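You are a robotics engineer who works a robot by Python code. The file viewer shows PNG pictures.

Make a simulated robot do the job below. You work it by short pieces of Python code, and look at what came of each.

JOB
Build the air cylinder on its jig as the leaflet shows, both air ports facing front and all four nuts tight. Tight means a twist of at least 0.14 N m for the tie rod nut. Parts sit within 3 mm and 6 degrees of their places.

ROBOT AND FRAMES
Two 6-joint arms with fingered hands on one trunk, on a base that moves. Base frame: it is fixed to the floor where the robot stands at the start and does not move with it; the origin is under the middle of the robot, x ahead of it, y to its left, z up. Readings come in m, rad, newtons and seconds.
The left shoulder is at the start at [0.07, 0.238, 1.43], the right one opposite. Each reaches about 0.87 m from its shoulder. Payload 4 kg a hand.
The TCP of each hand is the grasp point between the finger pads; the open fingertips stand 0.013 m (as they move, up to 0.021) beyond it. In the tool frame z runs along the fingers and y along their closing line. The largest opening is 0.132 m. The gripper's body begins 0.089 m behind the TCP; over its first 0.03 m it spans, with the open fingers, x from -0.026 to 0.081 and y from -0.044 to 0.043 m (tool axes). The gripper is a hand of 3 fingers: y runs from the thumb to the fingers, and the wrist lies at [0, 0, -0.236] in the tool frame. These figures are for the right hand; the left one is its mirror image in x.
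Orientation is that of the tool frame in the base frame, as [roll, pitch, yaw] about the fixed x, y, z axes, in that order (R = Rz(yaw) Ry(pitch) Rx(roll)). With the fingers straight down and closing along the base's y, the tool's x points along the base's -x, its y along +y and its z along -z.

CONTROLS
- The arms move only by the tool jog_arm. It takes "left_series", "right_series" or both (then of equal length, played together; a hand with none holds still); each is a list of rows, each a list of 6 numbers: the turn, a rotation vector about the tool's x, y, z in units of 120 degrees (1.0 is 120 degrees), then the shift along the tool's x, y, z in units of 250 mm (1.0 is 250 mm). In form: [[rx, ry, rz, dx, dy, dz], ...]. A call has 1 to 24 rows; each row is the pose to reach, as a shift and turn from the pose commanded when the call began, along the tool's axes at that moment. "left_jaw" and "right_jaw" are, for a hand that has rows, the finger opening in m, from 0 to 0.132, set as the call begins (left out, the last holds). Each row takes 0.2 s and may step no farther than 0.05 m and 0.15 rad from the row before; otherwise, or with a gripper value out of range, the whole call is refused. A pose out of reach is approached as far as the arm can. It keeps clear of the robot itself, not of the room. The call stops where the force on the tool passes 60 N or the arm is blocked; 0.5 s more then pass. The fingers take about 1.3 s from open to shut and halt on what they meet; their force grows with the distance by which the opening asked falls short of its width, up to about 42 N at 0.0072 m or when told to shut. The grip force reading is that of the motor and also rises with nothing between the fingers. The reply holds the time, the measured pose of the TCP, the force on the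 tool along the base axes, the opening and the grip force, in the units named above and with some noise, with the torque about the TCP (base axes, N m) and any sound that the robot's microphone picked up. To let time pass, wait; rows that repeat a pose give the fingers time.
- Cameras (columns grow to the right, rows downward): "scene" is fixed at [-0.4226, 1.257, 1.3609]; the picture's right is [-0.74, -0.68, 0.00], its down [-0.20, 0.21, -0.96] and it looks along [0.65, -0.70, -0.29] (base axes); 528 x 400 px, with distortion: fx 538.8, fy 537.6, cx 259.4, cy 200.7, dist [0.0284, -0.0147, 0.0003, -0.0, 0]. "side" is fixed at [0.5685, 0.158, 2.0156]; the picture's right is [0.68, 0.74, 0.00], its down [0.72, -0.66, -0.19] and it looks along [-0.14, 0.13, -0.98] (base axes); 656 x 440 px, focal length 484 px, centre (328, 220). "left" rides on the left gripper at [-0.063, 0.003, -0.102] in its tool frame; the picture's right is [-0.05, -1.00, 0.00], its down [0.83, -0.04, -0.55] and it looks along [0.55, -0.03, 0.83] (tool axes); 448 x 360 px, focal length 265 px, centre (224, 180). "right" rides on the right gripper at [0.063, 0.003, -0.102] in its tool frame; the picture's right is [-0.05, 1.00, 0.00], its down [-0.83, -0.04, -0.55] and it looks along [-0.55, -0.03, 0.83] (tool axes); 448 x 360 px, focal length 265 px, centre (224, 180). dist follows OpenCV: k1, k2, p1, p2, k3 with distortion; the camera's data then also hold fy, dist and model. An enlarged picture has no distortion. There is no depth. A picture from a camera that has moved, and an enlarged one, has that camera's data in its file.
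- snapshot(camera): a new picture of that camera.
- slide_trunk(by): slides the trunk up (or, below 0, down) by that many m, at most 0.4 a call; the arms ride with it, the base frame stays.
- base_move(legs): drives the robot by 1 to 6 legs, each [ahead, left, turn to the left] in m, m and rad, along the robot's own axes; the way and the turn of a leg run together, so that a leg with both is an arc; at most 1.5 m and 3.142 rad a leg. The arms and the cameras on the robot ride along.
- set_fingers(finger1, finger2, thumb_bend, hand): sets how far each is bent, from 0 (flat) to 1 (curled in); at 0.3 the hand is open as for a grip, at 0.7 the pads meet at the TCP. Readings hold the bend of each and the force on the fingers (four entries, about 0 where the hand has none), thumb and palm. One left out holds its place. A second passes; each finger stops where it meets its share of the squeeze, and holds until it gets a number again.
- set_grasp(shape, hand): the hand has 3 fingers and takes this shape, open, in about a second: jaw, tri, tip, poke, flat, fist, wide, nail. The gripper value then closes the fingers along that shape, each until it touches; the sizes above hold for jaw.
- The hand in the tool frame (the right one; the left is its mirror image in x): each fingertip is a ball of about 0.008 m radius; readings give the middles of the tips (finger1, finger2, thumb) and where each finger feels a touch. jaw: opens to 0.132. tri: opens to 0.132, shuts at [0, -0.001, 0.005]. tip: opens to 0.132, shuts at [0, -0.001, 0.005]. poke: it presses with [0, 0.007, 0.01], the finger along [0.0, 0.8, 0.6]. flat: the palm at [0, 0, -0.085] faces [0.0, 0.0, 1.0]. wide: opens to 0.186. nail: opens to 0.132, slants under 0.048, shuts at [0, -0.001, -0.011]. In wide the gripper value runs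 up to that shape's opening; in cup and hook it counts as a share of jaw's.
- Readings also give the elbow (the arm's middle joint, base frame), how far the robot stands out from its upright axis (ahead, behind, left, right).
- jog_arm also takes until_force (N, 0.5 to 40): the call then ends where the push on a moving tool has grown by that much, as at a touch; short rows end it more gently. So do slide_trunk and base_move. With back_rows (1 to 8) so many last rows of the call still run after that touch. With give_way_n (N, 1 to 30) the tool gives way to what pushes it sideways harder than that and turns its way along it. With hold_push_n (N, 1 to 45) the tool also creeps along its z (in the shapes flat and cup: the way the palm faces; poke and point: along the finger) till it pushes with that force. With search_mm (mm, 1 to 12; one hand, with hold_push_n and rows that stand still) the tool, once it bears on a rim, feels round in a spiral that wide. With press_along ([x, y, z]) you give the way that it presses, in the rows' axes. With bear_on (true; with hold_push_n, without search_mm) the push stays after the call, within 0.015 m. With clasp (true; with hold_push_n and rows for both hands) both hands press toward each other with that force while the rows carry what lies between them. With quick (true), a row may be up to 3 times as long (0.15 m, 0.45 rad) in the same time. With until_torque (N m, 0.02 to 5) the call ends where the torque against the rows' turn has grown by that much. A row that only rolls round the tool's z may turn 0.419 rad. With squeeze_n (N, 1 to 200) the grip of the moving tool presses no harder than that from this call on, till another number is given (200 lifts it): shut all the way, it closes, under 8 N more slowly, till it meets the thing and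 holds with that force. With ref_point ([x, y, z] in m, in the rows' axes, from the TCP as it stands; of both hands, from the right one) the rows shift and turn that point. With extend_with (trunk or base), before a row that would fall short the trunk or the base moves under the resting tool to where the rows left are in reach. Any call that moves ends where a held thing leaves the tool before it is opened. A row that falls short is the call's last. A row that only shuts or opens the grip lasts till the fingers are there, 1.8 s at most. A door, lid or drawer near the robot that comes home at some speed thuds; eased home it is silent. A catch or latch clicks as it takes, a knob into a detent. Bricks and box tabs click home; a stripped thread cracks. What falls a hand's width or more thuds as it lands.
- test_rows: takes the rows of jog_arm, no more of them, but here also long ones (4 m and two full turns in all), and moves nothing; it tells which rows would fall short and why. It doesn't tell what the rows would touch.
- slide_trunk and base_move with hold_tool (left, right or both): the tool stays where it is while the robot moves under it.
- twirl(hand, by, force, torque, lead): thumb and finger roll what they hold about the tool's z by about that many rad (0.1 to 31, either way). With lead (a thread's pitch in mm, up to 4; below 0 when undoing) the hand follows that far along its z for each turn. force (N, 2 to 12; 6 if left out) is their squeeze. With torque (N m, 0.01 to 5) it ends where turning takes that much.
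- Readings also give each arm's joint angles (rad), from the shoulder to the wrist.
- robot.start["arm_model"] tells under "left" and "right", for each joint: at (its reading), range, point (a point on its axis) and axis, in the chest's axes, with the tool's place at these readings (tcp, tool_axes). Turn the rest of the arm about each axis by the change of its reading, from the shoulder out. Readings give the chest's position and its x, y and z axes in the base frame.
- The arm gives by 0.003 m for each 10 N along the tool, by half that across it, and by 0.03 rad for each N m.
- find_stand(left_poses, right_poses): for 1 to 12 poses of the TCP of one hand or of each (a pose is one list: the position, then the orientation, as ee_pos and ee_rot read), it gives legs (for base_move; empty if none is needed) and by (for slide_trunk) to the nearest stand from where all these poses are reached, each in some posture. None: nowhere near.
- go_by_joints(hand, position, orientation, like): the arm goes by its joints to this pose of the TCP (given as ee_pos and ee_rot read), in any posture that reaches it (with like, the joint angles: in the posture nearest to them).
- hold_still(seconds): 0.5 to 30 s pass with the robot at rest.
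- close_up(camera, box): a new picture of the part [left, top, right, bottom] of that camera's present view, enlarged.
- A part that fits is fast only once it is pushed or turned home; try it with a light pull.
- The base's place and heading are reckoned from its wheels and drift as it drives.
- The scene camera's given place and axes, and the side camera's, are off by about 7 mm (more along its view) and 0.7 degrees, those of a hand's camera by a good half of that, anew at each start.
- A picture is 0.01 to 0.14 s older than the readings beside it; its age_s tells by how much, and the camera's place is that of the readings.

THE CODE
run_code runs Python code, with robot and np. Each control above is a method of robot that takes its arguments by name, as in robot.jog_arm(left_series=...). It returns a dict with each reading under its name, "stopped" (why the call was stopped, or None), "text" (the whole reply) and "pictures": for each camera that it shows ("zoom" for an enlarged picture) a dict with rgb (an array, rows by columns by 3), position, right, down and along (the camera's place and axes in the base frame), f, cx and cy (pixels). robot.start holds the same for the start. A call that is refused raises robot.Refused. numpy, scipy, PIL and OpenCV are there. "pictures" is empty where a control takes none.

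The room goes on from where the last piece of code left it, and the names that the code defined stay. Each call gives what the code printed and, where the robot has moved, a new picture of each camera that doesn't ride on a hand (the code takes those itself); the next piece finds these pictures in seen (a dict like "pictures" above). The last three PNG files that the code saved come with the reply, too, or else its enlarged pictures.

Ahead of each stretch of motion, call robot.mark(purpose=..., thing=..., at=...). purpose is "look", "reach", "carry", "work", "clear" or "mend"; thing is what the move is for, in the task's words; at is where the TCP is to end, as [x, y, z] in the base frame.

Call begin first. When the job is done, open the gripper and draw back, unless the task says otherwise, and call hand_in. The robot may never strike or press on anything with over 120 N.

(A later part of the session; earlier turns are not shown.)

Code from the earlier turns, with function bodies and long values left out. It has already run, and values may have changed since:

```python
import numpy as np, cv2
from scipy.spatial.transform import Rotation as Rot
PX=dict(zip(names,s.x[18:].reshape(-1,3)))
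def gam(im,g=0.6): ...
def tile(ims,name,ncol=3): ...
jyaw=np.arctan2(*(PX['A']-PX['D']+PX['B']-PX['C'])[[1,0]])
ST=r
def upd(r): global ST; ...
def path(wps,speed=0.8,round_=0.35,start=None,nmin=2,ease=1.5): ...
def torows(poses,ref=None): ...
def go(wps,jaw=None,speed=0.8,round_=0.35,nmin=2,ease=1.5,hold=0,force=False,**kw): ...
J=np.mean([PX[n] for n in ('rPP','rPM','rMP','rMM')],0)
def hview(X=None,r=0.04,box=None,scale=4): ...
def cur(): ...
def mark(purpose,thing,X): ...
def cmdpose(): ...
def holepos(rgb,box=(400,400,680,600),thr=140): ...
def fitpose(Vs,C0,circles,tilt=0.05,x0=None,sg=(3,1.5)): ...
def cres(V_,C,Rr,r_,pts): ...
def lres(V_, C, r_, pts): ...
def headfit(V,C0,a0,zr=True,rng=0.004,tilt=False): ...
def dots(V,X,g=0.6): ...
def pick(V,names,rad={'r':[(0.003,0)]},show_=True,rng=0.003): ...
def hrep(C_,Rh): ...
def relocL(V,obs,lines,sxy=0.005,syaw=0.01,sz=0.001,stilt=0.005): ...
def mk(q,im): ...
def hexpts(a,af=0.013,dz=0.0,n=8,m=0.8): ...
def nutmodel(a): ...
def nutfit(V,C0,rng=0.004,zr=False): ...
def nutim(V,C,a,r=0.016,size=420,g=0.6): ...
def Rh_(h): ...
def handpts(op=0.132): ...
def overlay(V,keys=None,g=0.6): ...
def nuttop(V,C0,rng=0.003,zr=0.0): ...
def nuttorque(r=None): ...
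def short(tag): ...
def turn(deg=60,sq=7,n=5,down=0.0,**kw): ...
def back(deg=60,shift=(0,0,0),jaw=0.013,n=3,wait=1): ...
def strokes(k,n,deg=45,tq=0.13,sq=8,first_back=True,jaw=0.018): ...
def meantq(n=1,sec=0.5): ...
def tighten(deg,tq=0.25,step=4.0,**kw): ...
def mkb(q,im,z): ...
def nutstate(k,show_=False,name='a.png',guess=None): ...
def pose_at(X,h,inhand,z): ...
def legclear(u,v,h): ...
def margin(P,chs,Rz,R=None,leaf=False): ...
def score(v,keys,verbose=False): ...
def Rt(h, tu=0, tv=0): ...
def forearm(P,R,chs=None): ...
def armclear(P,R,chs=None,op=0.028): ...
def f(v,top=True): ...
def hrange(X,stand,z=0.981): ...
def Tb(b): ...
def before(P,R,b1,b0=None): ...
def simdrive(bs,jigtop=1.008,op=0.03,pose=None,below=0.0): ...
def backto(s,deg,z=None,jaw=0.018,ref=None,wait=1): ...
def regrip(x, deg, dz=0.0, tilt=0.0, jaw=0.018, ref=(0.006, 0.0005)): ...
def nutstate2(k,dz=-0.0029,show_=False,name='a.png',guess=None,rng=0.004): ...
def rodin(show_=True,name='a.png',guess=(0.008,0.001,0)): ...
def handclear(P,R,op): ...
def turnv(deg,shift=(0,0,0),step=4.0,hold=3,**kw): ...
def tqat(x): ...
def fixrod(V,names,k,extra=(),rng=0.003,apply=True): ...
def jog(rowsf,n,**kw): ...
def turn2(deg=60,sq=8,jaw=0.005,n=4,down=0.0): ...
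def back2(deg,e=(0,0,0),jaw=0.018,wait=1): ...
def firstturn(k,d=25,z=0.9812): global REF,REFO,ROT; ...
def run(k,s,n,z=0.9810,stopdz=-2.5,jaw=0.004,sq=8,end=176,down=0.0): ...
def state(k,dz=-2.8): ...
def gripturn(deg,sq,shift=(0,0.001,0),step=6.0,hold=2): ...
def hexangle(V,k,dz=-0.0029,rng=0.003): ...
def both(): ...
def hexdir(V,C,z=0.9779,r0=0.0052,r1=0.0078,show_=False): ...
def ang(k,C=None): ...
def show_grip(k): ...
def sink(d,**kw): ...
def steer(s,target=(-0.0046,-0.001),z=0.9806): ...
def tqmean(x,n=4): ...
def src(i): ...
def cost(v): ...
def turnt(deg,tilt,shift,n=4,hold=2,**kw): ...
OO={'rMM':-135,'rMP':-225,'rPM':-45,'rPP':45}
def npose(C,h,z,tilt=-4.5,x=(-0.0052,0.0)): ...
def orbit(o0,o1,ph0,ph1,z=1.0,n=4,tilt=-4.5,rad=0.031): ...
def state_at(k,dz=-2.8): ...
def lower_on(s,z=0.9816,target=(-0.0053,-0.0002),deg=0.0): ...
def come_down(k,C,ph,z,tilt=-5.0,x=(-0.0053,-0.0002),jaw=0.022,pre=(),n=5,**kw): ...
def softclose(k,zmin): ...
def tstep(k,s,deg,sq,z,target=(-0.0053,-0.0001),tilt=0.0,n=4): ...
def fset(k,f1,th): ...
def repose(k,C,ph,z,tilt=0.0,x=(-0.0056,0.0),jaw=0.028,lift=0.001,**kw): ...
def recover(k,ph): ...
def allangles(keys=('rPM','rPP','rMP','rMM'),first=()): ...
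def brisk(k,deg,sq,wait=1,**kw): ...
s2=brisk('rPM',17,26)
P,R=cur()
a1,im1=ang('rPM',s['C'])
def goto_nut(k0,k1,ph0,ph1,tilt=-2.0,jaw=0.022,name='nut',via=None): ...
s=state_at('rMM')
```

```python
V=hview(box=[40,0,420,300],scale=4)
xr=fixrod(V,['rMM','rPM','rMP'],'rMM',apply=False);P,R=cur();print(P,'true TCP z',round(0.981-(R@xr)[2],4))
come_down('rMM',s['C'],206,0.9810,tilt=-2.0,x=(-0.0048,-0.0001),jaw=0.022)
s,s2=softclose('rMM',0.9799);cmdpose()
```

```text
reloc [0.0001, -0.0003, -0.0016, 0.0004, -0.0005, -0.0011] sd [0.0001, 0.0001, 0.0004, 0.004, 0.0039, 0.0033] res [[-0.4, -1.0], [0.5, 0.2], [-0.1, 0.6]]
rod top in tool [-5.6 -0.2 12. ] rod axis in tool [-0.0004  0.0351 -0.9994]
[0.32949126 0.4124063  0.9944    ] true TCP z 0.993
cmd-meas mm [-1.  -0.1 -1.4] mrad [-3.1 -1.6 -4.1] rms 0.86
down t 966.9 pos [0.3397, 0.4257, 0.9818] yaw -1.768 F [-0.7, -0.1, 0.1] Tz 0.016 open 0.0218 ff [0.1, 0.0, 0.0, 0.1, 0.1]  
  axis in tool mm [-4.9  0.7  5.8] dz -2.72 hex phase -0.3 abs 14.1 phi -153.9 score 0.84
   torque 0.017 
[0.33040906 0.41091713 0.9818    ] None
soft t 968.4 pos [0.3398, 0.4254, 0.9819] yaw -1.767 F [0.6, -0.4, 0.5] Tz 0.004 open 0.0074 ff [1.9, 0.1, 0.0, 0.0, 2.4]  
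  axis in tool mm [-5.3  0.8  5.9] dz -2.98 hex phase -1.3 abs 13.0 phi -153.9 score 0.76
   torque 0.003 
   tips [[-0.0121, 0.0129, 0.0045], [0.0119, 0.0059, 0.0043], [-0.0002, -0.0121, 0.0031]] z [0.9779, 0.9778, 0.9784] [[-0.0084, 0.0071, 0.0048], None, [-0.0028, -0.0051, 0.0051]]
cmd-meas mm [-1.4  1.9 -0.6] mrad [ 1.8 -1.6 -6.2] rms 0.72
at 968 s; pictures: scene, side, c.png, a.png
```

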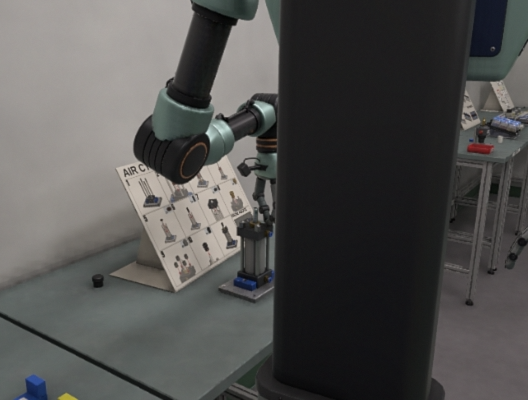

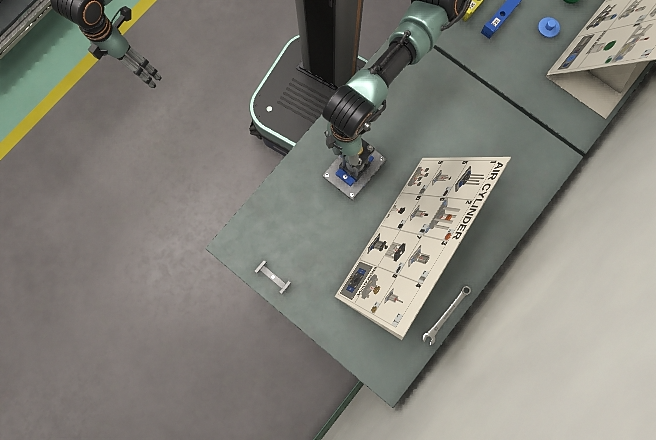

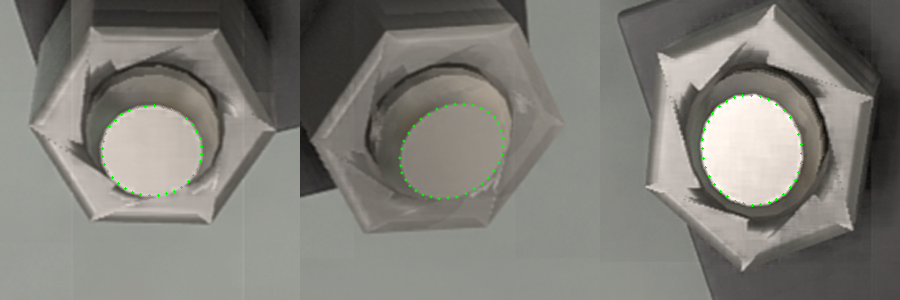

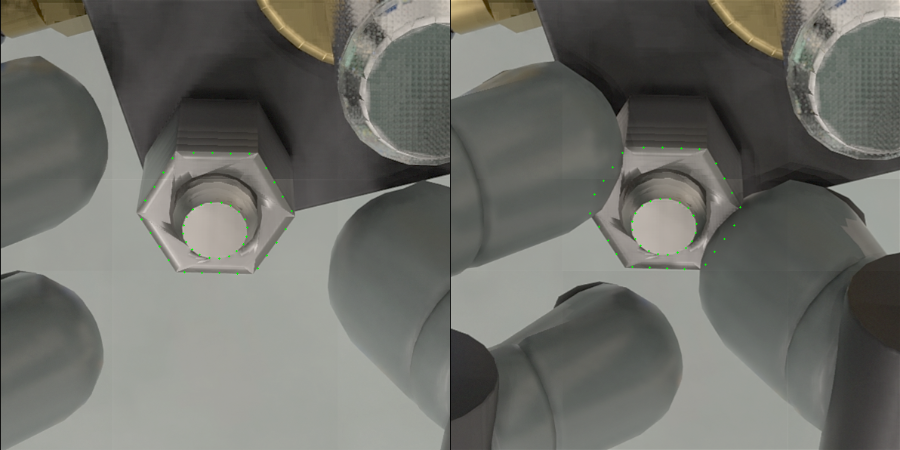

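```python
def truez(names,k):
    V=hview(box=[20,0,440,320],scale=4)
    xr=fixrod(V,names,k,apply=False,rng=0.002);P,R=cur();z=0.981-(R@xr)[2];print('read',P[2],'true TCP z',round(z,4));return z
truez(['rMM','rPM','rMP'],'rMM')
```

```text
reloc [-0.0001, 0.001, -0.0011, 0.0004, -0.0007, -0.0035] sd [0.0001, 0.0001, 0.0003, 0.004, 0.0039, 0.003] res [[-0.1, -1.0], [0.4, 0.4], [-0.2, 0.4]]
rod top in tool [-5.9  1.1 -0. ] rod axis in tool [ 0.0004  0.0359 -0.9994]
read 0.9819000000000009 true TCP z 0.981
at 968 s; pictures: c.png
```

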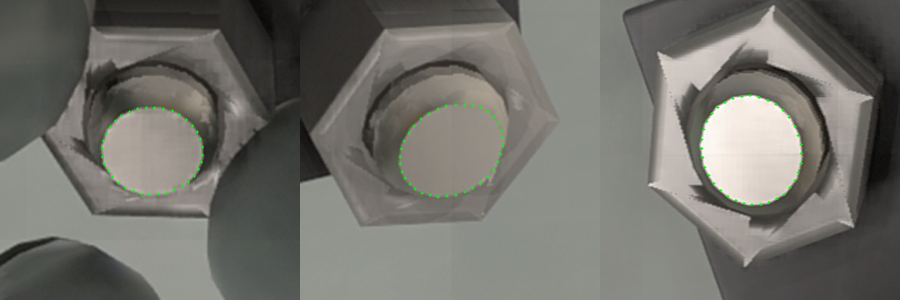

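```python
mark('work','third nut: tighten it',np.r_[PX['rMM'][:2],0.980])
def brisk(k,deg,sq,wait=1,sh=(0,0,0),**kw):
    n=int(np.ceil(deg/23.5));d=[float(v)/0.25 for v in sh]
    rows=[[0,0,0,*d]]*wait+[[0,0,deg/120*i/n,*d] for i in range(1,n+1)]
    try: upd(robot.jog_arm(left_series=rows,ref_point=[-0.0056,0,0],squeeze_n=sq,**kw))
    except robot.Refused as e:
        print('refused',e);n=int(np.ceil(deg/8.3));rows=[[0,0,0,*d]]*wait+[[0,0,deg/120*i/n,*d] for i in range(1,n+1)]
        upd(robot.jog_arm(left_series=rows,ref_point=[-0.0056,0,0],squeeze_n=sq,**kw))
    short(' brisk');return show_grip(k)
s2=brisk('rMM',23,21,sh=(0.0005,-0.0008,0.0008));tile([s2['im']],'a.png')
```

```text
refused row 2 steps farther than a row can; nothing moved
 brisk t 969.7 pos [0.3381, 0.4263, 0.9805] yaw -2.176 F [2.1, 0.7, 3.4] Tz 0.047 open 0.0052 ff [11.3, 0.1, 0.0, 0.0, 16.3]  
  axis in tool mm [-6.5  2.3  4.5] dz -3.02 hex phase 8.3 abs 59.3 phi -177.3 score 0.75
   torque 0.053 
   tips [[-0.0121, 0.0129, 0.0045], [0.0128, -0.0019, 0.0006], [0.0003, -0.0089, 0.0019]] z [0.9763, 0.98, 0.9783] [[-0.0093, 0.008, 0.0057], None, [-0.0002, -0.0031, 0.004]]
at 970 s; pictures: scene, side, a.png
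```

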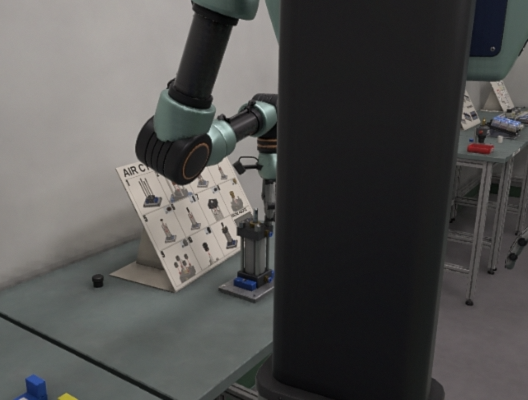

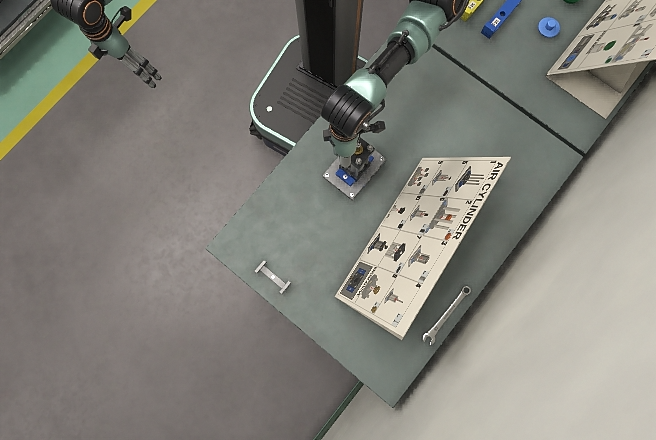

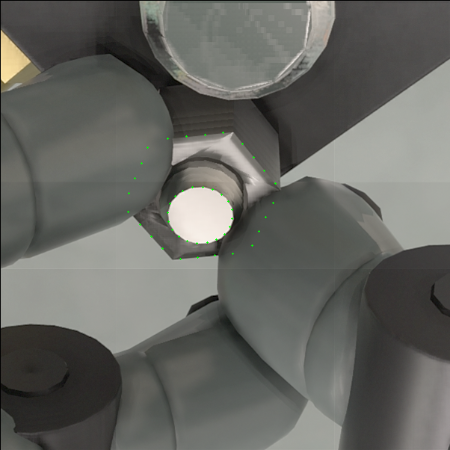

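```python
repose('rMM',s2['C'],192,0.9806,tilt=-2.0,lift=0.0005,jaw=0.022,x=(-0.0046,-0.0001),squeeze_n=8)
s,s2=softclose('rMM',0.9802);cmdpose();truez(['rMM','rPM','rMP'],'rMM')
```

```text
cmd-meas mm [-1.   1.1 -0.4] mrad [-0.5  0.5  0.9] rms 0.74
open t 971.6 pos [0.3368, 0.4282, 0.9825] yaw -2.021 F [0.6, -0.2, 0.5] Tz -0.017 open 0.0221 ff [0.0, 0.0, 0.0, 0.1, 0.1]  
  axis in tool mm [-4.6 -0.4  6.5] dz -2.69 hex phase -1.1 abs 58.8 phi -168.4 score 0.8
   torque -0.017 
[0.3274795  0.41338242 0.9825    ] None
soft t 973.1 pos [0.3372, 0.4281, 0.9821] yaw -2.021 F [1.9, -1.0, -0.3] Tz 0.032 open 0.0053 ff [4.1, 0.1, 0.0, 0.0, 5.1]  
  axis in tool mm [-4.5 -0.   6.1] dz -2.98 hex phase -0.9 abs 58.9 phi -168.4 score 0.69
   torque 0.03 
   tips [[-0.0117, 0.0109, 0.0051], [0.0115, 0.0038, 0.0025], [-0.0001, -0.012, 0.0035]] z [0.9774, 0.9797, 0.9782] [[-0.0089, 0.006, 0.005], None, [-0.0028, -0.006, 0.0042]]
cmd-meas mm [ 0.7  0.7 -1.5] mrad [ 0.7 -0.5  3.2] rms 0.77
reloc [0.0005, -0.0005, -0.0012, 0.0005, -0.0006, -0.0016] sd [0.0001, 0.0001, 0.0003, 0.0039, 0.0039, 0.0031] res [[-0.4, -1.0], [0.4, 0.3], [-0.1, 0.5]]
rod top in tool [-5.3  0.3  0. ] rod axis in tool [-0.0007  0.0353 -0.9994]
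read 0.9821000000000009 true TCP z 0.981
at 973 s; pictures: scene, side, a.png, c.png
```

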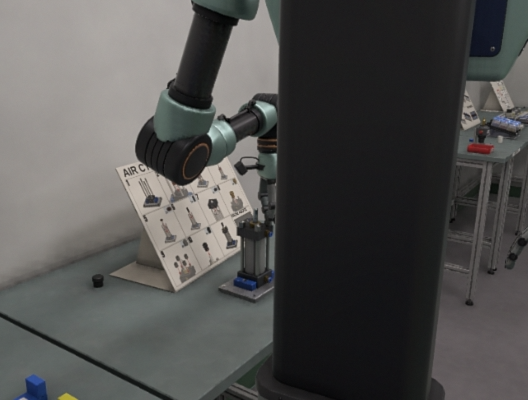

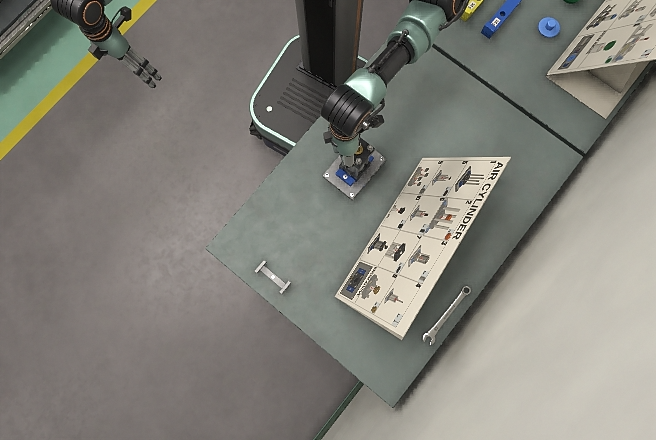

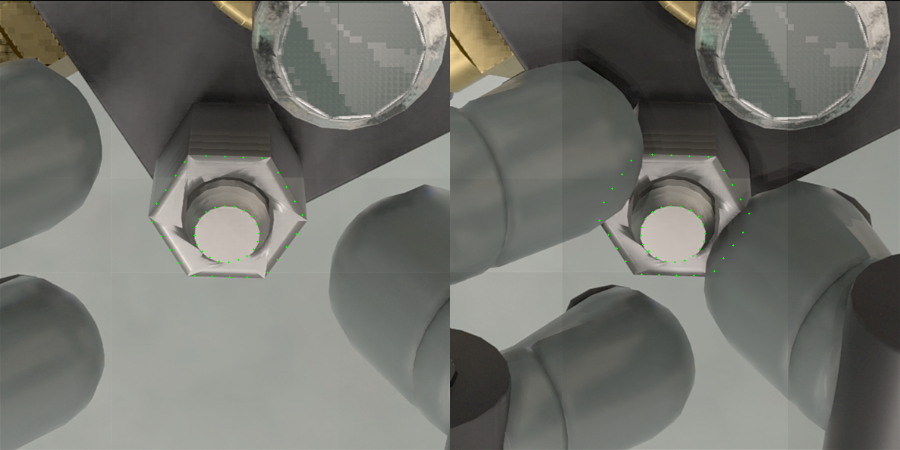

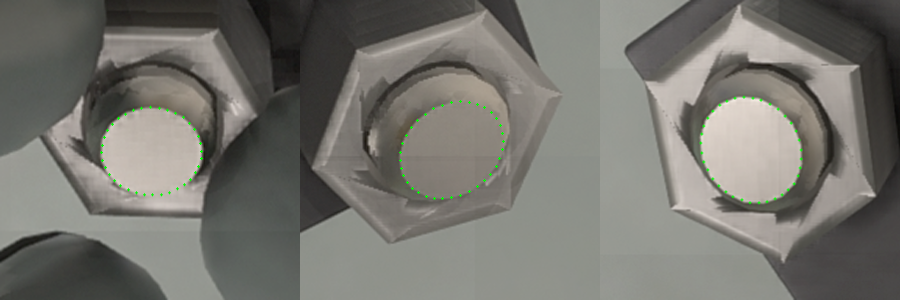

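```python
upd(robot.jog_arm(left_series=[[0,0,1.0/120,0,0,0.0008/0.25],[0,0,1.5/120,0,0,0.0009/0.25]],ref_point=[-0.005,0,0]));short('sink')
s2=show_grip('rMM');tile([s2['im']],'a.png');cmdpose()
```

```text
sink t 973.7 pos [0.3371, 0.4282, 0.9801] yaw -2.038 F [0.0, -3.1, 0.3] Tz 0.008 open 0.0048 ff [4.7, 0.0, 0.0, 0.1, 7.1]  
  axis in tool mm [-5.2  0.5  4.1] dz -3.0 hex phase 1.7 abs 0.6 phi -169.4 score 0.75
   torque 0.005 
   tips [[-0.0119, 0.0116, 0.0058], [0.0123, 0.002, 0.0018], [-0.0001, -0.012, 0.0035]] z [0.9747, 0.9784, 0.9762] [[-0.0095, 0.0065, 0.0062], None, [-0.0029, -0.0064, 0.0041]]
cmd-meas mm [ 0.5  0.7 -0.2] mrad [ 0.4  0.5 -6.1] rms 0.76
at 974 s; pictures: scene, side, a.png
```

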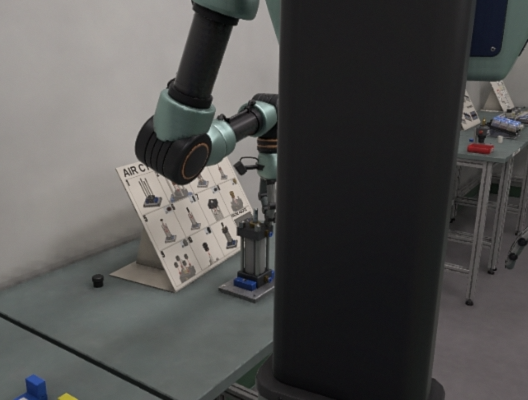

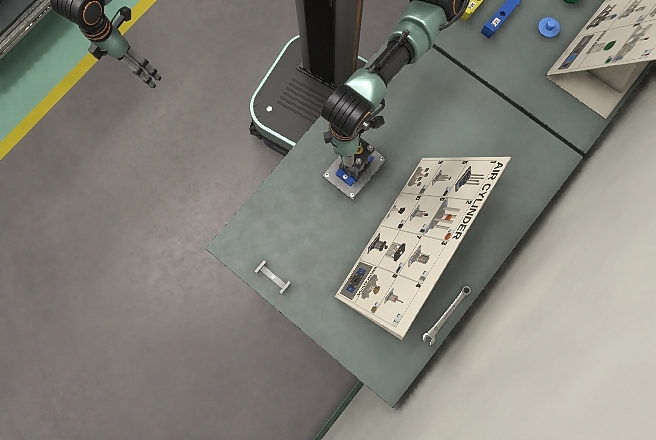

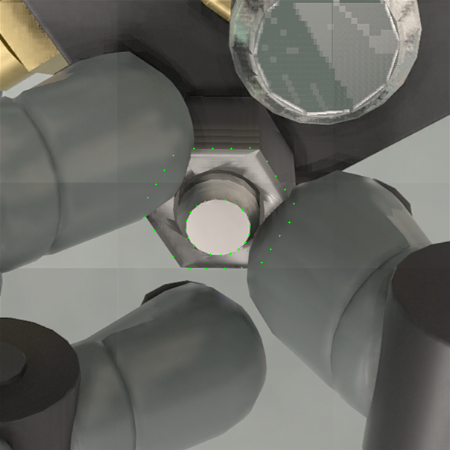

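```python
s2=brisk('rMM',21,25,until_torque=0.16);tile([s2['im']],'a.png');print(ST['text'][-400:])
```

```text
refused row 2 steps farther than a row can; nothing moved
 brisk t 974.9 pos [0.3369, 0.4281, 0.9826] yaw -2.406 F [0.8, -3.3, 1.4] Tz 0.136 open 0.004 ff [15.0, 0.1, 0.1, 0.0, 21.8]  
  axis in tool mm [-3.6  1.2  6.6] dz -2.95 hex phase 14.7 abs 52.4 phi 169.5 score 0.67
   torque 0.128 
   tips [[-0.0119, 0.0116, 0.0058], [0.0118, -0.0046, 0.0001], [-0.0008, -0.01, 0.0026]] z [0.977, 0.9825, 0.9797] [[-0.0101, 0.0063, 0.0058], None, [-0.0006, -0.0047, 0.0043]]
.677, -0.007, -1.724, -1.573]
right_elbow: [-0.2681, 0.5079, 1.1672]
left joints allow a turn about the tool's z of: [0.349, -5.585]
trunk travel left (down, up): [-0.931, 0.009]
robot x, y, heading: [-0.0777, 0.6896, -1.273]
stands out: [0.471, 0.257, 0.422, 0.321]
chest position: [-0.0765, 0.6851, 1.4854]
chest axes: [[0.2923, -0.9563, -0.0021], [0.9563, 0.2923, -0.0003], [0.0009, -0.0019, 1.0]]
at 975 s; pictures: scene, side, a.png
```

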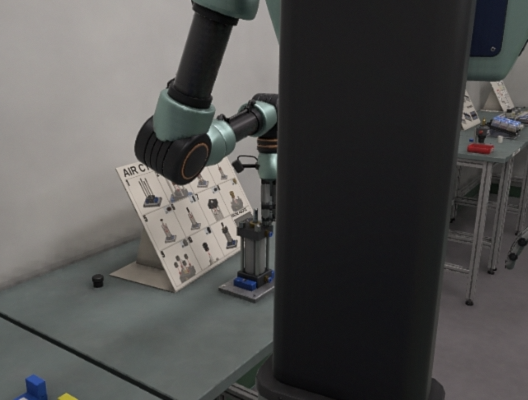

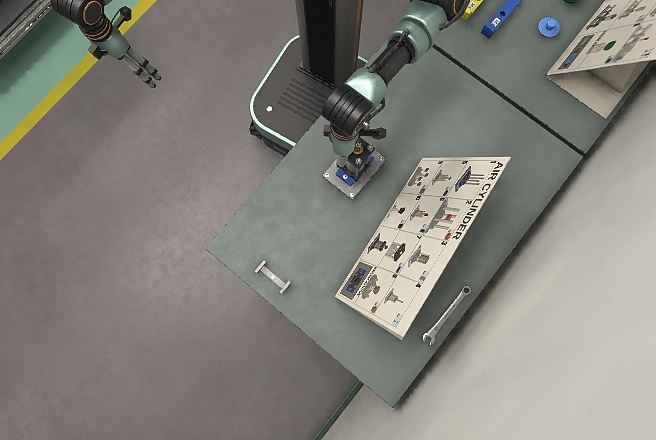

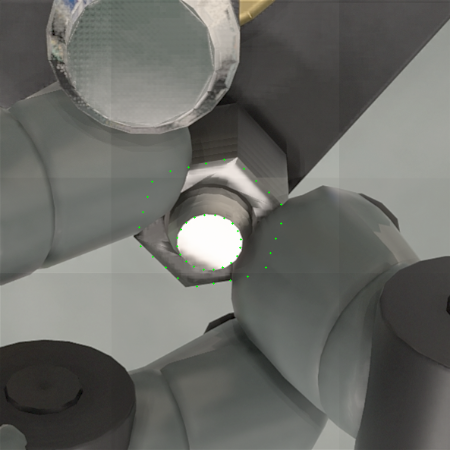

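```python
repose('rMM',s2['C'],185,0.9806,tilt=-2.0,lift=0.001,jaw=0.022,x=(-0.0050,-0.0001),squeeze_n=8)
s=state('rMM');ims=[s['im']];print(cur()[0],ST.get('left_touch'));cmdpose();tile(ims,'a.png')
```

```text
cmd-meas mm [-0.7  2.1 -2.7] mrad [ 0.7 -1.4 -5. ] rms 0.82
open t 977.9 pos [0.3345, 0.426, 0.9809] yaw -2.139 F [1.0, -0.4, 0.2] Tz 0.006 open 0.022 ff [0.0, 0.0, 0.1, 0.1, 0.0]  
  axis in tool mm [-7.3 -0.5  4.9] dz -2.78 hex phase -3.4 abs 49.7 phi -175.2 score 0.87
   torque 0.008 
[0.32520586 0.41115519 0.9809    ] None
cmd-meas mm [ 1.3  1.2 -0.3] mrad [-2.6 -3.7 -1.4] rms 0.79
at 978 s; pictures: scene, side, a.png
```

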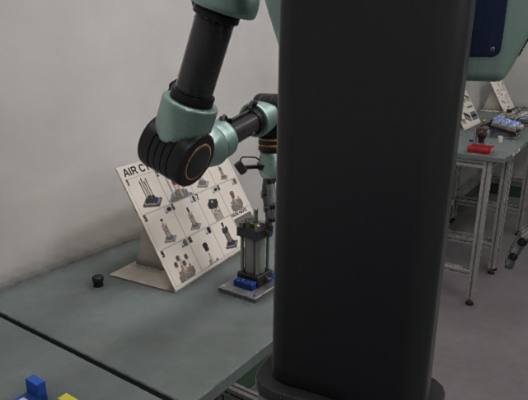

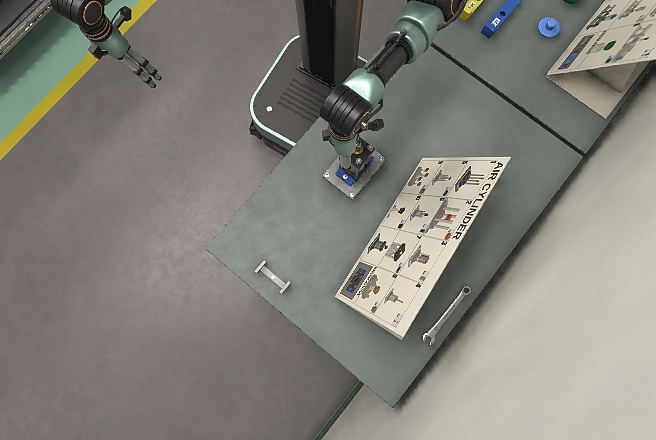

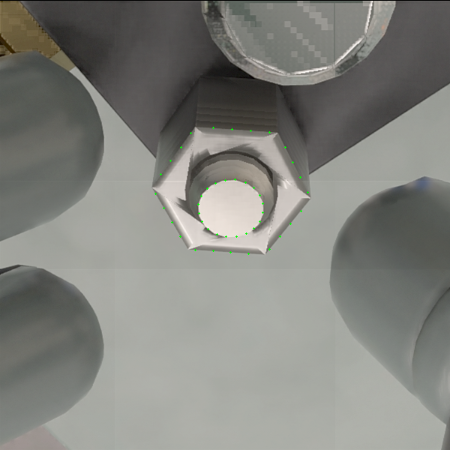

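```python
def nudge(k,C,ph,z,tilt=-2.0,x=(-0.0046,-0.0001)):
    Pc,Rc_=cmdpose();Pt,Rt_=npose(C,OO[k]+ph-360,z,tilt,x)
    rv=Rot.from_matrix(Rc_.T@Rt_).as_rotvec()
    upd(robot.jog_arm(left_series=torows([(Pc+(Pt-Pc)*t,Rc_@Rot.from_rotvec(rv*t).as_matrix()) for t in (0.7,1)],(Pc,Rc_))));short('nudge')
nudge('rMM',s['C'],183,0.9808,x=(-0.0042,-0.0001))
s,s2=softclose('rMM',0.9803);cmdpose()
```

```text
cmd-meas mm [ 1.3  1.2 -0.3] mrad [-2.6 -3.7 -1.4] rms 0.79
nudge t 978.5 pos [0.3349, 0.4274, 0.9801] yaw -2.177 F [0.0, 0.3, 0.2] Tz -0.001 open 0.022 ff [0.0, 0.1, 0.0, 0.0, 0.0]  
  axis in tool mm [-6.1 -0.6  4.1] dz -2.77 hex phase -1.2 abs 49.7 phi -177.4 score 0.87
   torque -0.001 
[0.32558916 0.41255985 0.9801    ] None
cmd-meas mm [1.4 1.3 0.8] mrad [-0.3 -5.8  3.1] rms 0.69
at 979 s; pictures: scene, side, a.png
```

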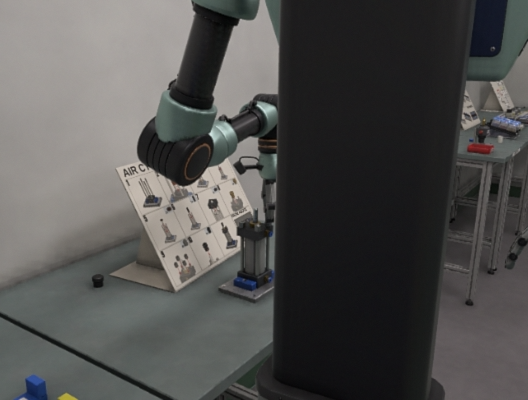

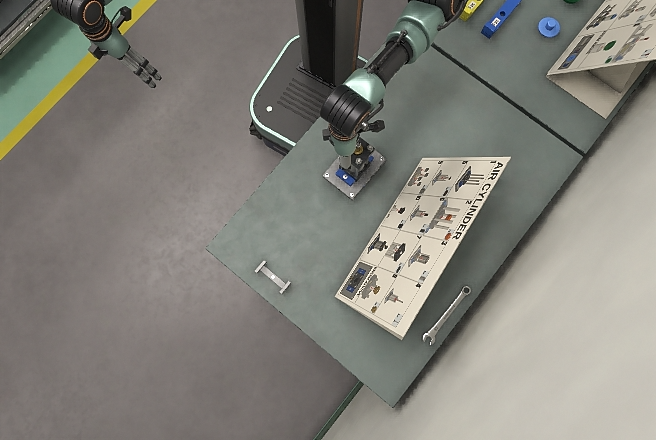

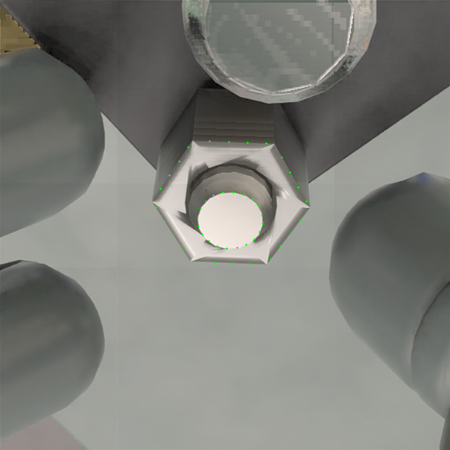

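```python
s,s2=softclose('rMM',0.9798);cmdpose()
```

```text
axis in tool mm [-6.1 -0.6  4.1] dz -2.77 hex phase -1.2 abs 49.7 phi -177.4 score 0.87
   torque -0.001 
[0.32558916 0.41255985 0.9801    ] None
soft t 980.7 pos [0.3353, 0.4274, 0.9803] yaw -2.177 F [-0.1, -2.0, -0.8] Tz 0.026 open 0.0051 ff [4.4, 0.0, 0.0, 0.0, 6.5]  
  axis in tool mm [-5.9 -0.3  4.3] dz -3.0 hex phase -2.0 abs 48.9 phi -177.4 score 0.75
   torque 0.026 
   tips [[-0.0125, 0.0109, 0.0057], [0.0115, 0.0025, 0.0019], [-0.0005, -0.0125, 0.0043]] z [0.975, 0.9786, 0.9755] [[-0.0087, 0.0061, 0.0052], None, [-0.003, -0.0064, 0.0041]]
cmd-meas mm [1.1 1.3 0.7] mrad [ 2.3 -7.7  2.1] rms 0.88
at 981 s; pictures: scene, side, a.png
```

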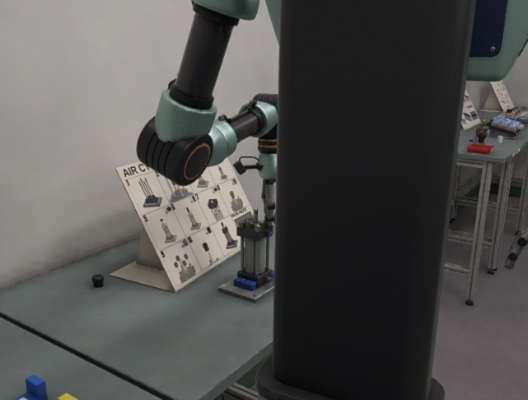

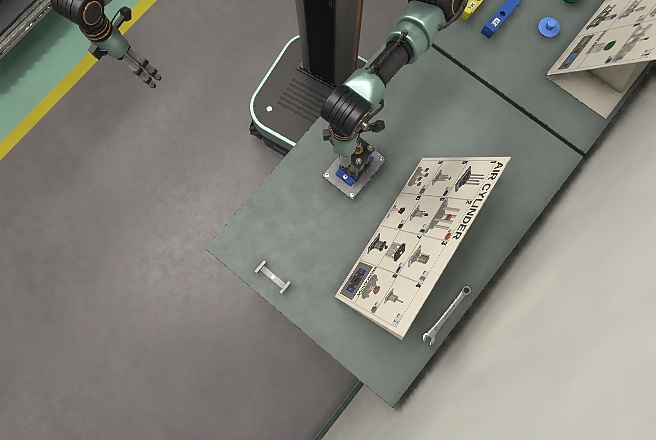

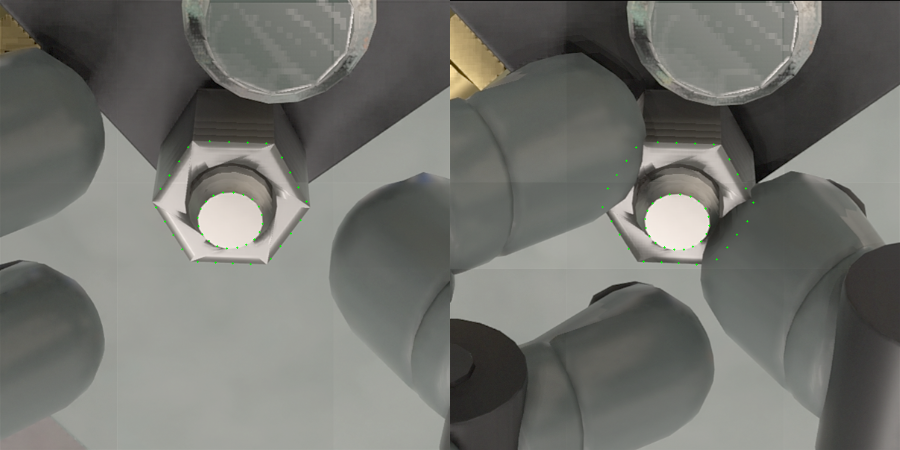

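```python
s2=brisk('rMM',18,28,until_torque=0.165);tile([s2['im']],'a.png');print(ST['stopped'])
```

```text
brisk t 981.5 pos [0.3328, 0.4287, 0.983] yaw -2.486 F [-3.7, -3.0, 6.5] Tz 0.041 open 0.0036 ff [13.4, 0.1, 0.0, 0.1, 25.3]  
  axis in tool mm [-6.3  0.6  6.9] dz -3.02 hex phase 15.7 abs 48.9 phi 164.9 score 0.72
   torque 0.037 
   tips [[-0.0125, 0.0109, 0.0057], [0.0122, -0.0039, -0.0008], [-0.0003, -0.0083, 0.0012]] z [0.9775, 0.9838, 0.9815] [[-0.0101, 0.0052, 0.0062], None, [0.0002, -0.0053, 0.0041]]
None
at 981 s; pictures: scene, side, a.png
```

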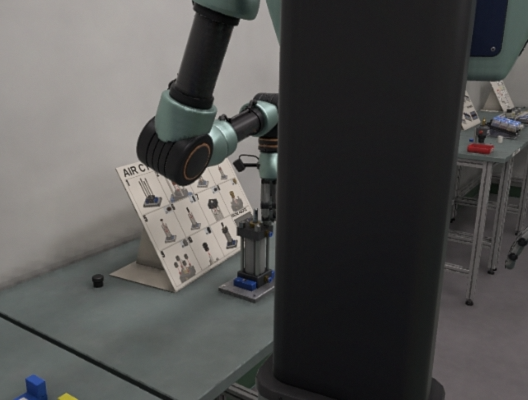

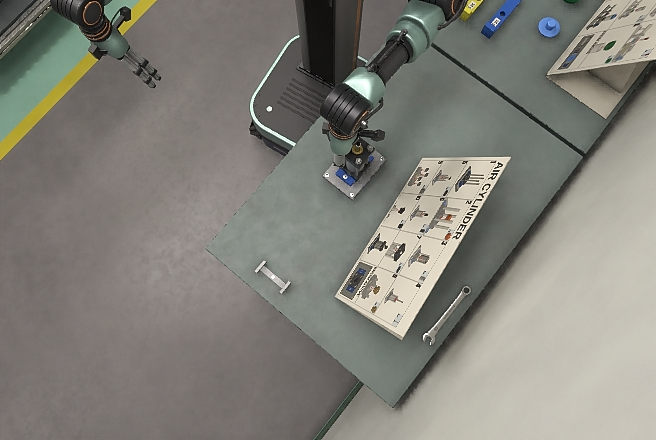

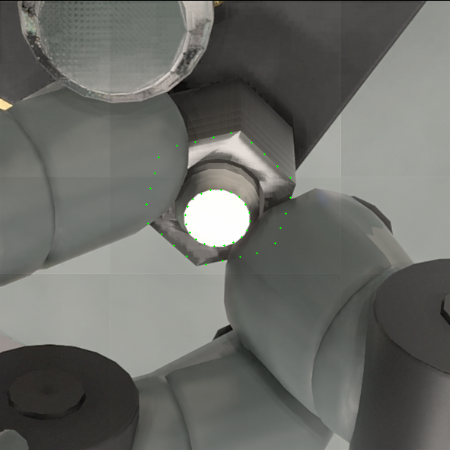

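```python
upd(robot.hold_still(seconds=0.5)) if False else None
V=hview(PX['rMM'],0.02,scale=6);im0=cv2.resize(gam(V['rgb'],0.8),(450,450))
upd(robot.jog_arm(left_series=[[0,0,0,0,0,-0.001/0.25]]*2,left_jaw=0.02,squeeze_n=8));short('open');print(ST.get('left_touch'))
s=state('rMM');a1,im1=ang('rMM',s['C']);tile([im0,s['im'],im1],'a.png');print(cur()[0])
```

```text
open t 982.5 pos [0.334, 0.4304, 0.9817] yaw -2.488 F [0.6, 0.4, -0.1] Tz -0.02 open 0.021 ff [0.0, 0.0, 0.1, 0.0, 0.0]  
None
  axis in tool mm [-5.7 -1.8  5.6] dz -2.71 hex phase 15.7 abs 48.8 phi 164.8 score 0.88
   torque -0.021 
rMM dir 48.9 ring 0.89
[0.3246535  0.41554892 0.9817    ]
at 983 s; pictures: scene, side, a.png
```

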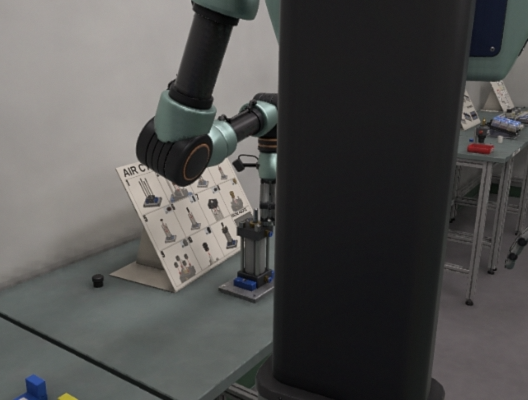

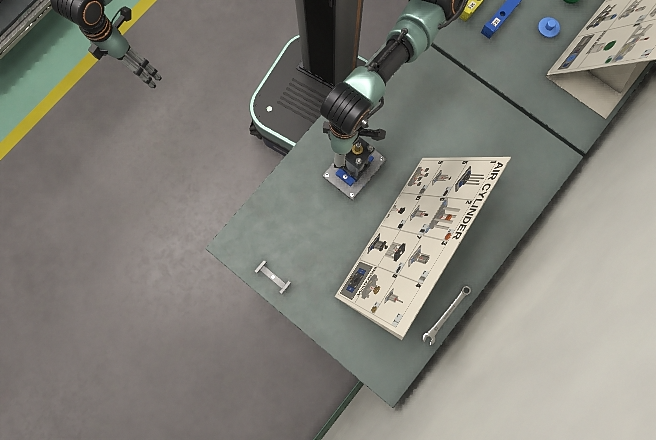

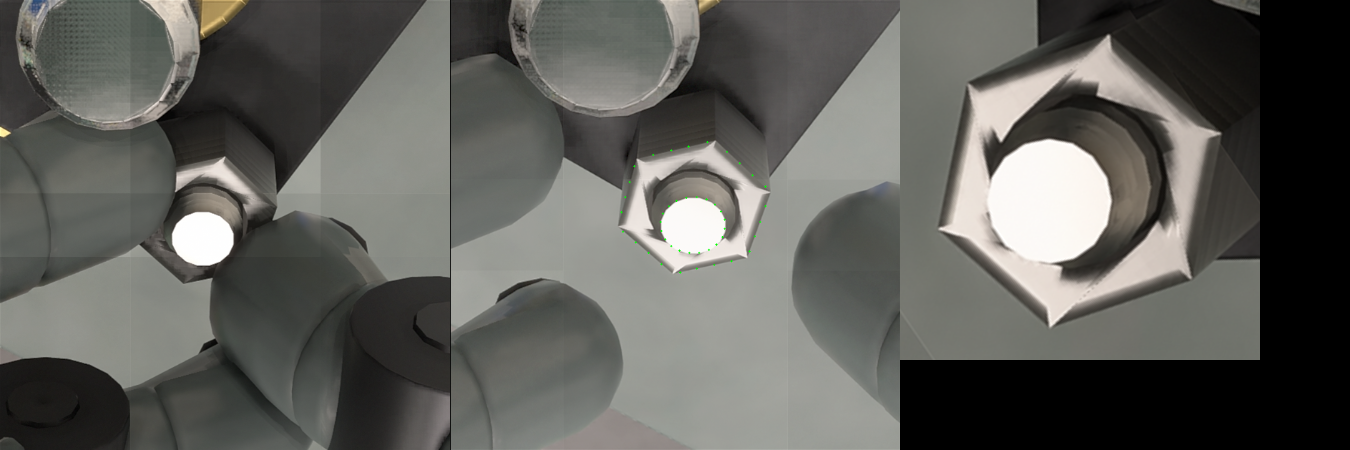

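```python
repose('rMM',s['C'],179.5,0.9816,tilt=-4.5,lift=0.0,jaw=0.024,x=(-0.0046,-0.0001))
s,s2=softclose('rMM',0.9808);cmdpose()
```

```text
cmd-meas mm [ 1.1 -0.6 -0.1] mrad [-3.6 -3.2 -1.8] rms 0.71
open t 983.6 pos [0.3362, 0.4284, 0.983] yaw -2.23 F [-0.6, -0.7, 0.1] Tz -0.03 open 0.0224 ff [0.0, 0.0, 0.0, 0.1, 0.0]  
  axis in tool mm [-3.7  0.1  7. ] dz -2.88 hex phase 2.8 abs 50.6 phi 179.6 score 0.8
   torque -0.031 
[0.32687716 0.41357526 0.983     ] None
cmd-meas mm [ 0.6  0.3 -0.9] mrad [-2.  -0.7 -5.3] rms 0.76
at 984 s; pictures: scene, side, a.png
```

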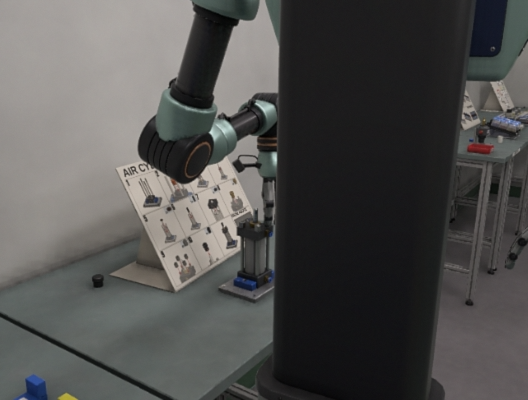

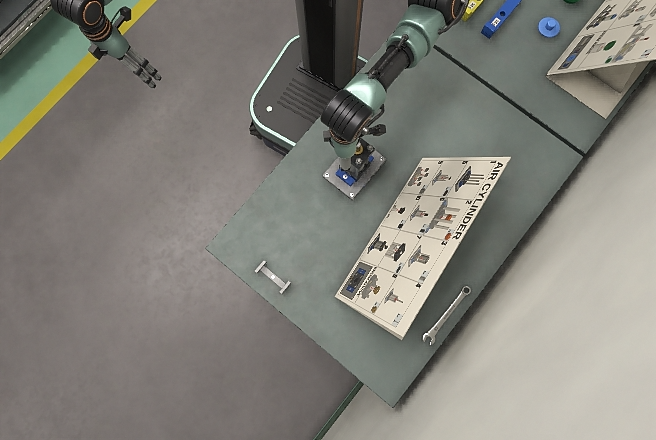

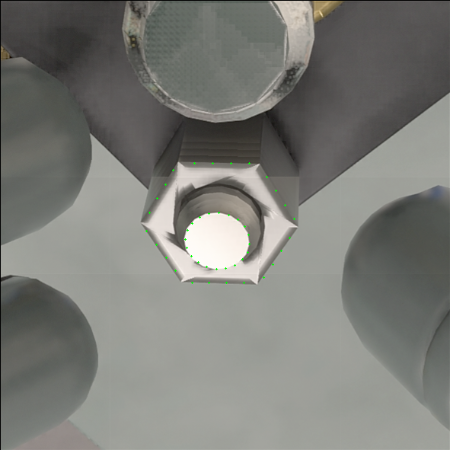

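```python
nudge('rMM',s['C'],179.5,0.9808,tilt=-4.5,x=(-0.0053,-0.0001))
s=state('rMM');ims=[s['im']];print(cur()[0],ST.get('left_touch'))
if ST.get('left_touch') is None and cur()[0][2]>0.9803 and -0.0062<s['x'][0]<-0.0036:
    upd(robot.jog_arm(left_series=[[0,0,0,0,0,0]]*2,left_jaw=0.002,squeeze_n=8));short('soft')
    s2=show_grip('rMM');ims.append(s2['im'])
tile(ims,'a.png');cmdpose()
```

```text
cmd-meas mm [ 0.6  0.3 -0.9] mrad [-2.  -0.7 -5.3] rms 0.76
nudge t 984.3 pos [0.3336, 0.4275, 0.9811] yaw -2.231 F [-1.5, -0.1, -0.7] Tz 0.024 open 0.0224 ff [0.1, 0.1, 0.1, 0.0, 0.0]  
  axis in tool mm [-6.7 -1.9  5. ] dz -2.77 hex phase 0.7 abs 48.5 phi 179.5 score 0.87
   torque 0.024 
[0.32428806 0.41264436 0.9811    ] None
cmd-meas mm [ 1.5  0.2 -0.3] mrad [-2.4 -0.5 -4.5] rms 0.78
at 984 s; pictures: scene, side, a.png
```

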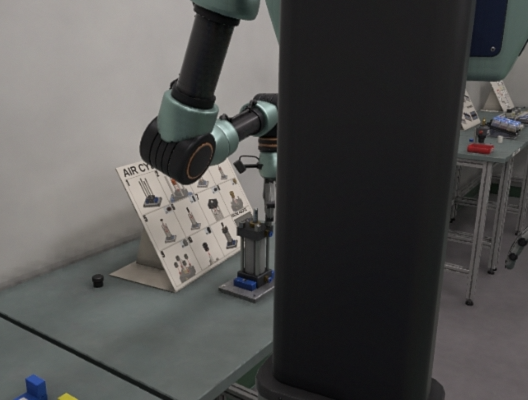

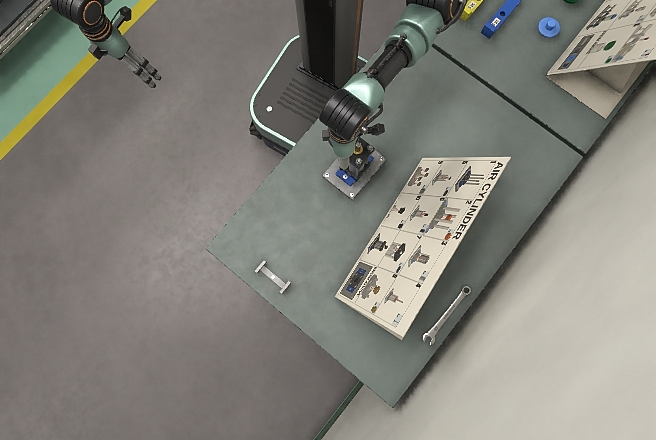

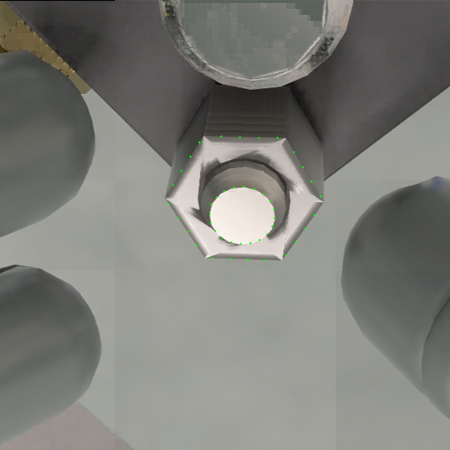

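```python
upd(robot.jog_arm(left_series=[[0,0,0,0,0,0]]*2,left_jaw=0.002,squeeze_n=8));short('soft')
s2=show_grip('rMM');ims=[s2['im']]
t=ST['left_fingertips']
if t[0][1]-t[2][1]>0.0215:
    s2=tstep('rMM',s2,6,17,0.9800,target=(-0.0040,0.0),n=3);ims.append(s2['im'])
tile(ims,'a.png')
```

```text
soft t 985.8 pos [0.3331, 0.4269, 0.9812] yaw -2.231 F [1.4, -0.6, 0.9] Tz 0.028 open 0.0028 ff [5.7, 0.0, 0.0, 0.0, 6.7]  
  axis in tool mm [-6.4 -1.   5.1] dz -2.99 hex phase 0.7 abs 48.5 phi 179.5 score 0.74
   torque 0.029 
   tips [[-0.0119, 0.0092, 0.0061], [0.0121, 0.0029, 0.0034], [-0.0006, -0.0125, 0.0047]] z [0.9759, 0.978, 0.9755] [[-0.0088, 0.0046, 0.0056], None, [-0.0032, -0.0064, 0.0054]]
cmd-meas mm [ 1.9  0.5 -0.7] mrad [-2.8 -1.2 -5.6] rms 0.81
   nut from cmd [-4.8  0.2] cmd z 0.9805
 turnt t 987.0 pos [0.3333, 0.4272, 0.9811] yaw -2.339 F [1.0, -4.5, 0.7] Tz 0.111 open 0.0023 ff [10.0, 0.1, 0.0, 0.0, 15.0]  
  axis in tool mm [-6.1 -0.3  5.1] dz -3.01 hex phase 5.0 abs 46.6 phi 173.3 score 0.75
   torque 0.113 
   tips [[-0.0119, 0.0092, 0.0061], [0.0123, -0.0017, -0.0004], [-0.0001, -0.0106, 0.004]] z [0.9757, 0.9814, 0.9763] [[-0.0096, 0.0047, 0.0048], None, [-0.0023, -0.0062, 0.0048]]
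   meanF [0.44, -3.97, 0.18]
at 987 s; pictures: scene, side, a.png
```

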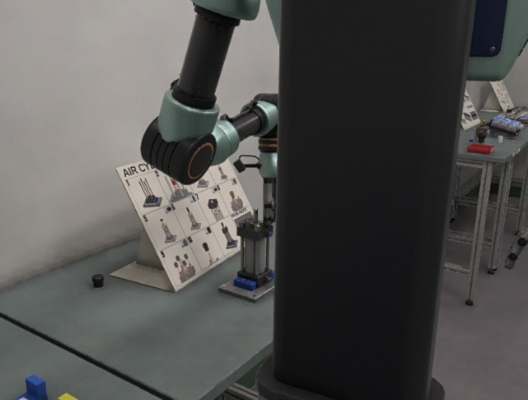

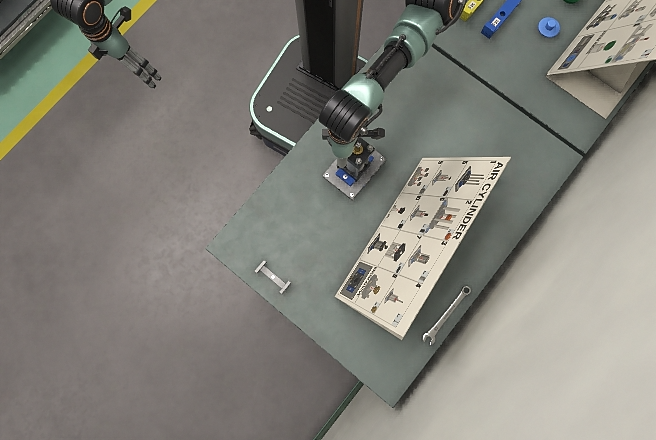

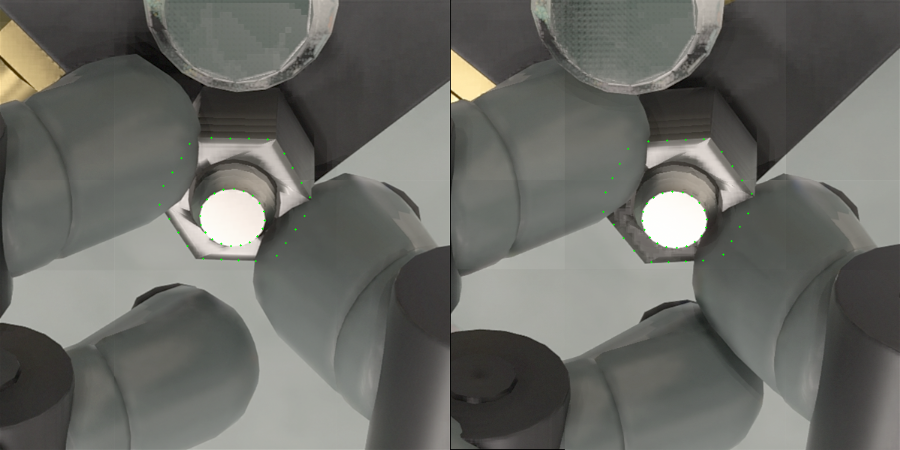

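```python
s2=tstep('rMM',s2,4.5,25,0.9788,target=(-0.0040,0.0),n=3);tile([s2['im']],'a.png')
```

```text
cmd-meas mm [ 1.5  1.3 -0.9] mrad [ 1.  -3.5 -2.3] rms 0.88
   nut from cmd [-4.1 -0. ] cmd z 0.9802
 turnt t 988.1 pos [0.3351, 0.427, 0.9802] yaw -2.417 F [1.8, -3.8, 1.1] Tz 0.152 open 0.0019 ff [15.1, 0.0, 0.0, 0.0, 21.7]  
  axis in tool mm [-6.1  0.1  4.2] dz -3.03 hex phase 9.9 abs 47.0 phi 168.9 score 0.75
   torque 0.154 
   tips [[-0.0119, 0.0092, 0.0061], [0.0112, -0.0041, -0.0008], [-0.0001, -0.0106, 0.004]] z [0.9748, 0.9807, 0.9754] [[-0.0099, 0.0055, 0.006], None, [-0.0011, -0.0057, 0.0041]]
   meanF [1.55, -3.37, 1.6]
at 988 s; pictures: scene, side, a.png
```

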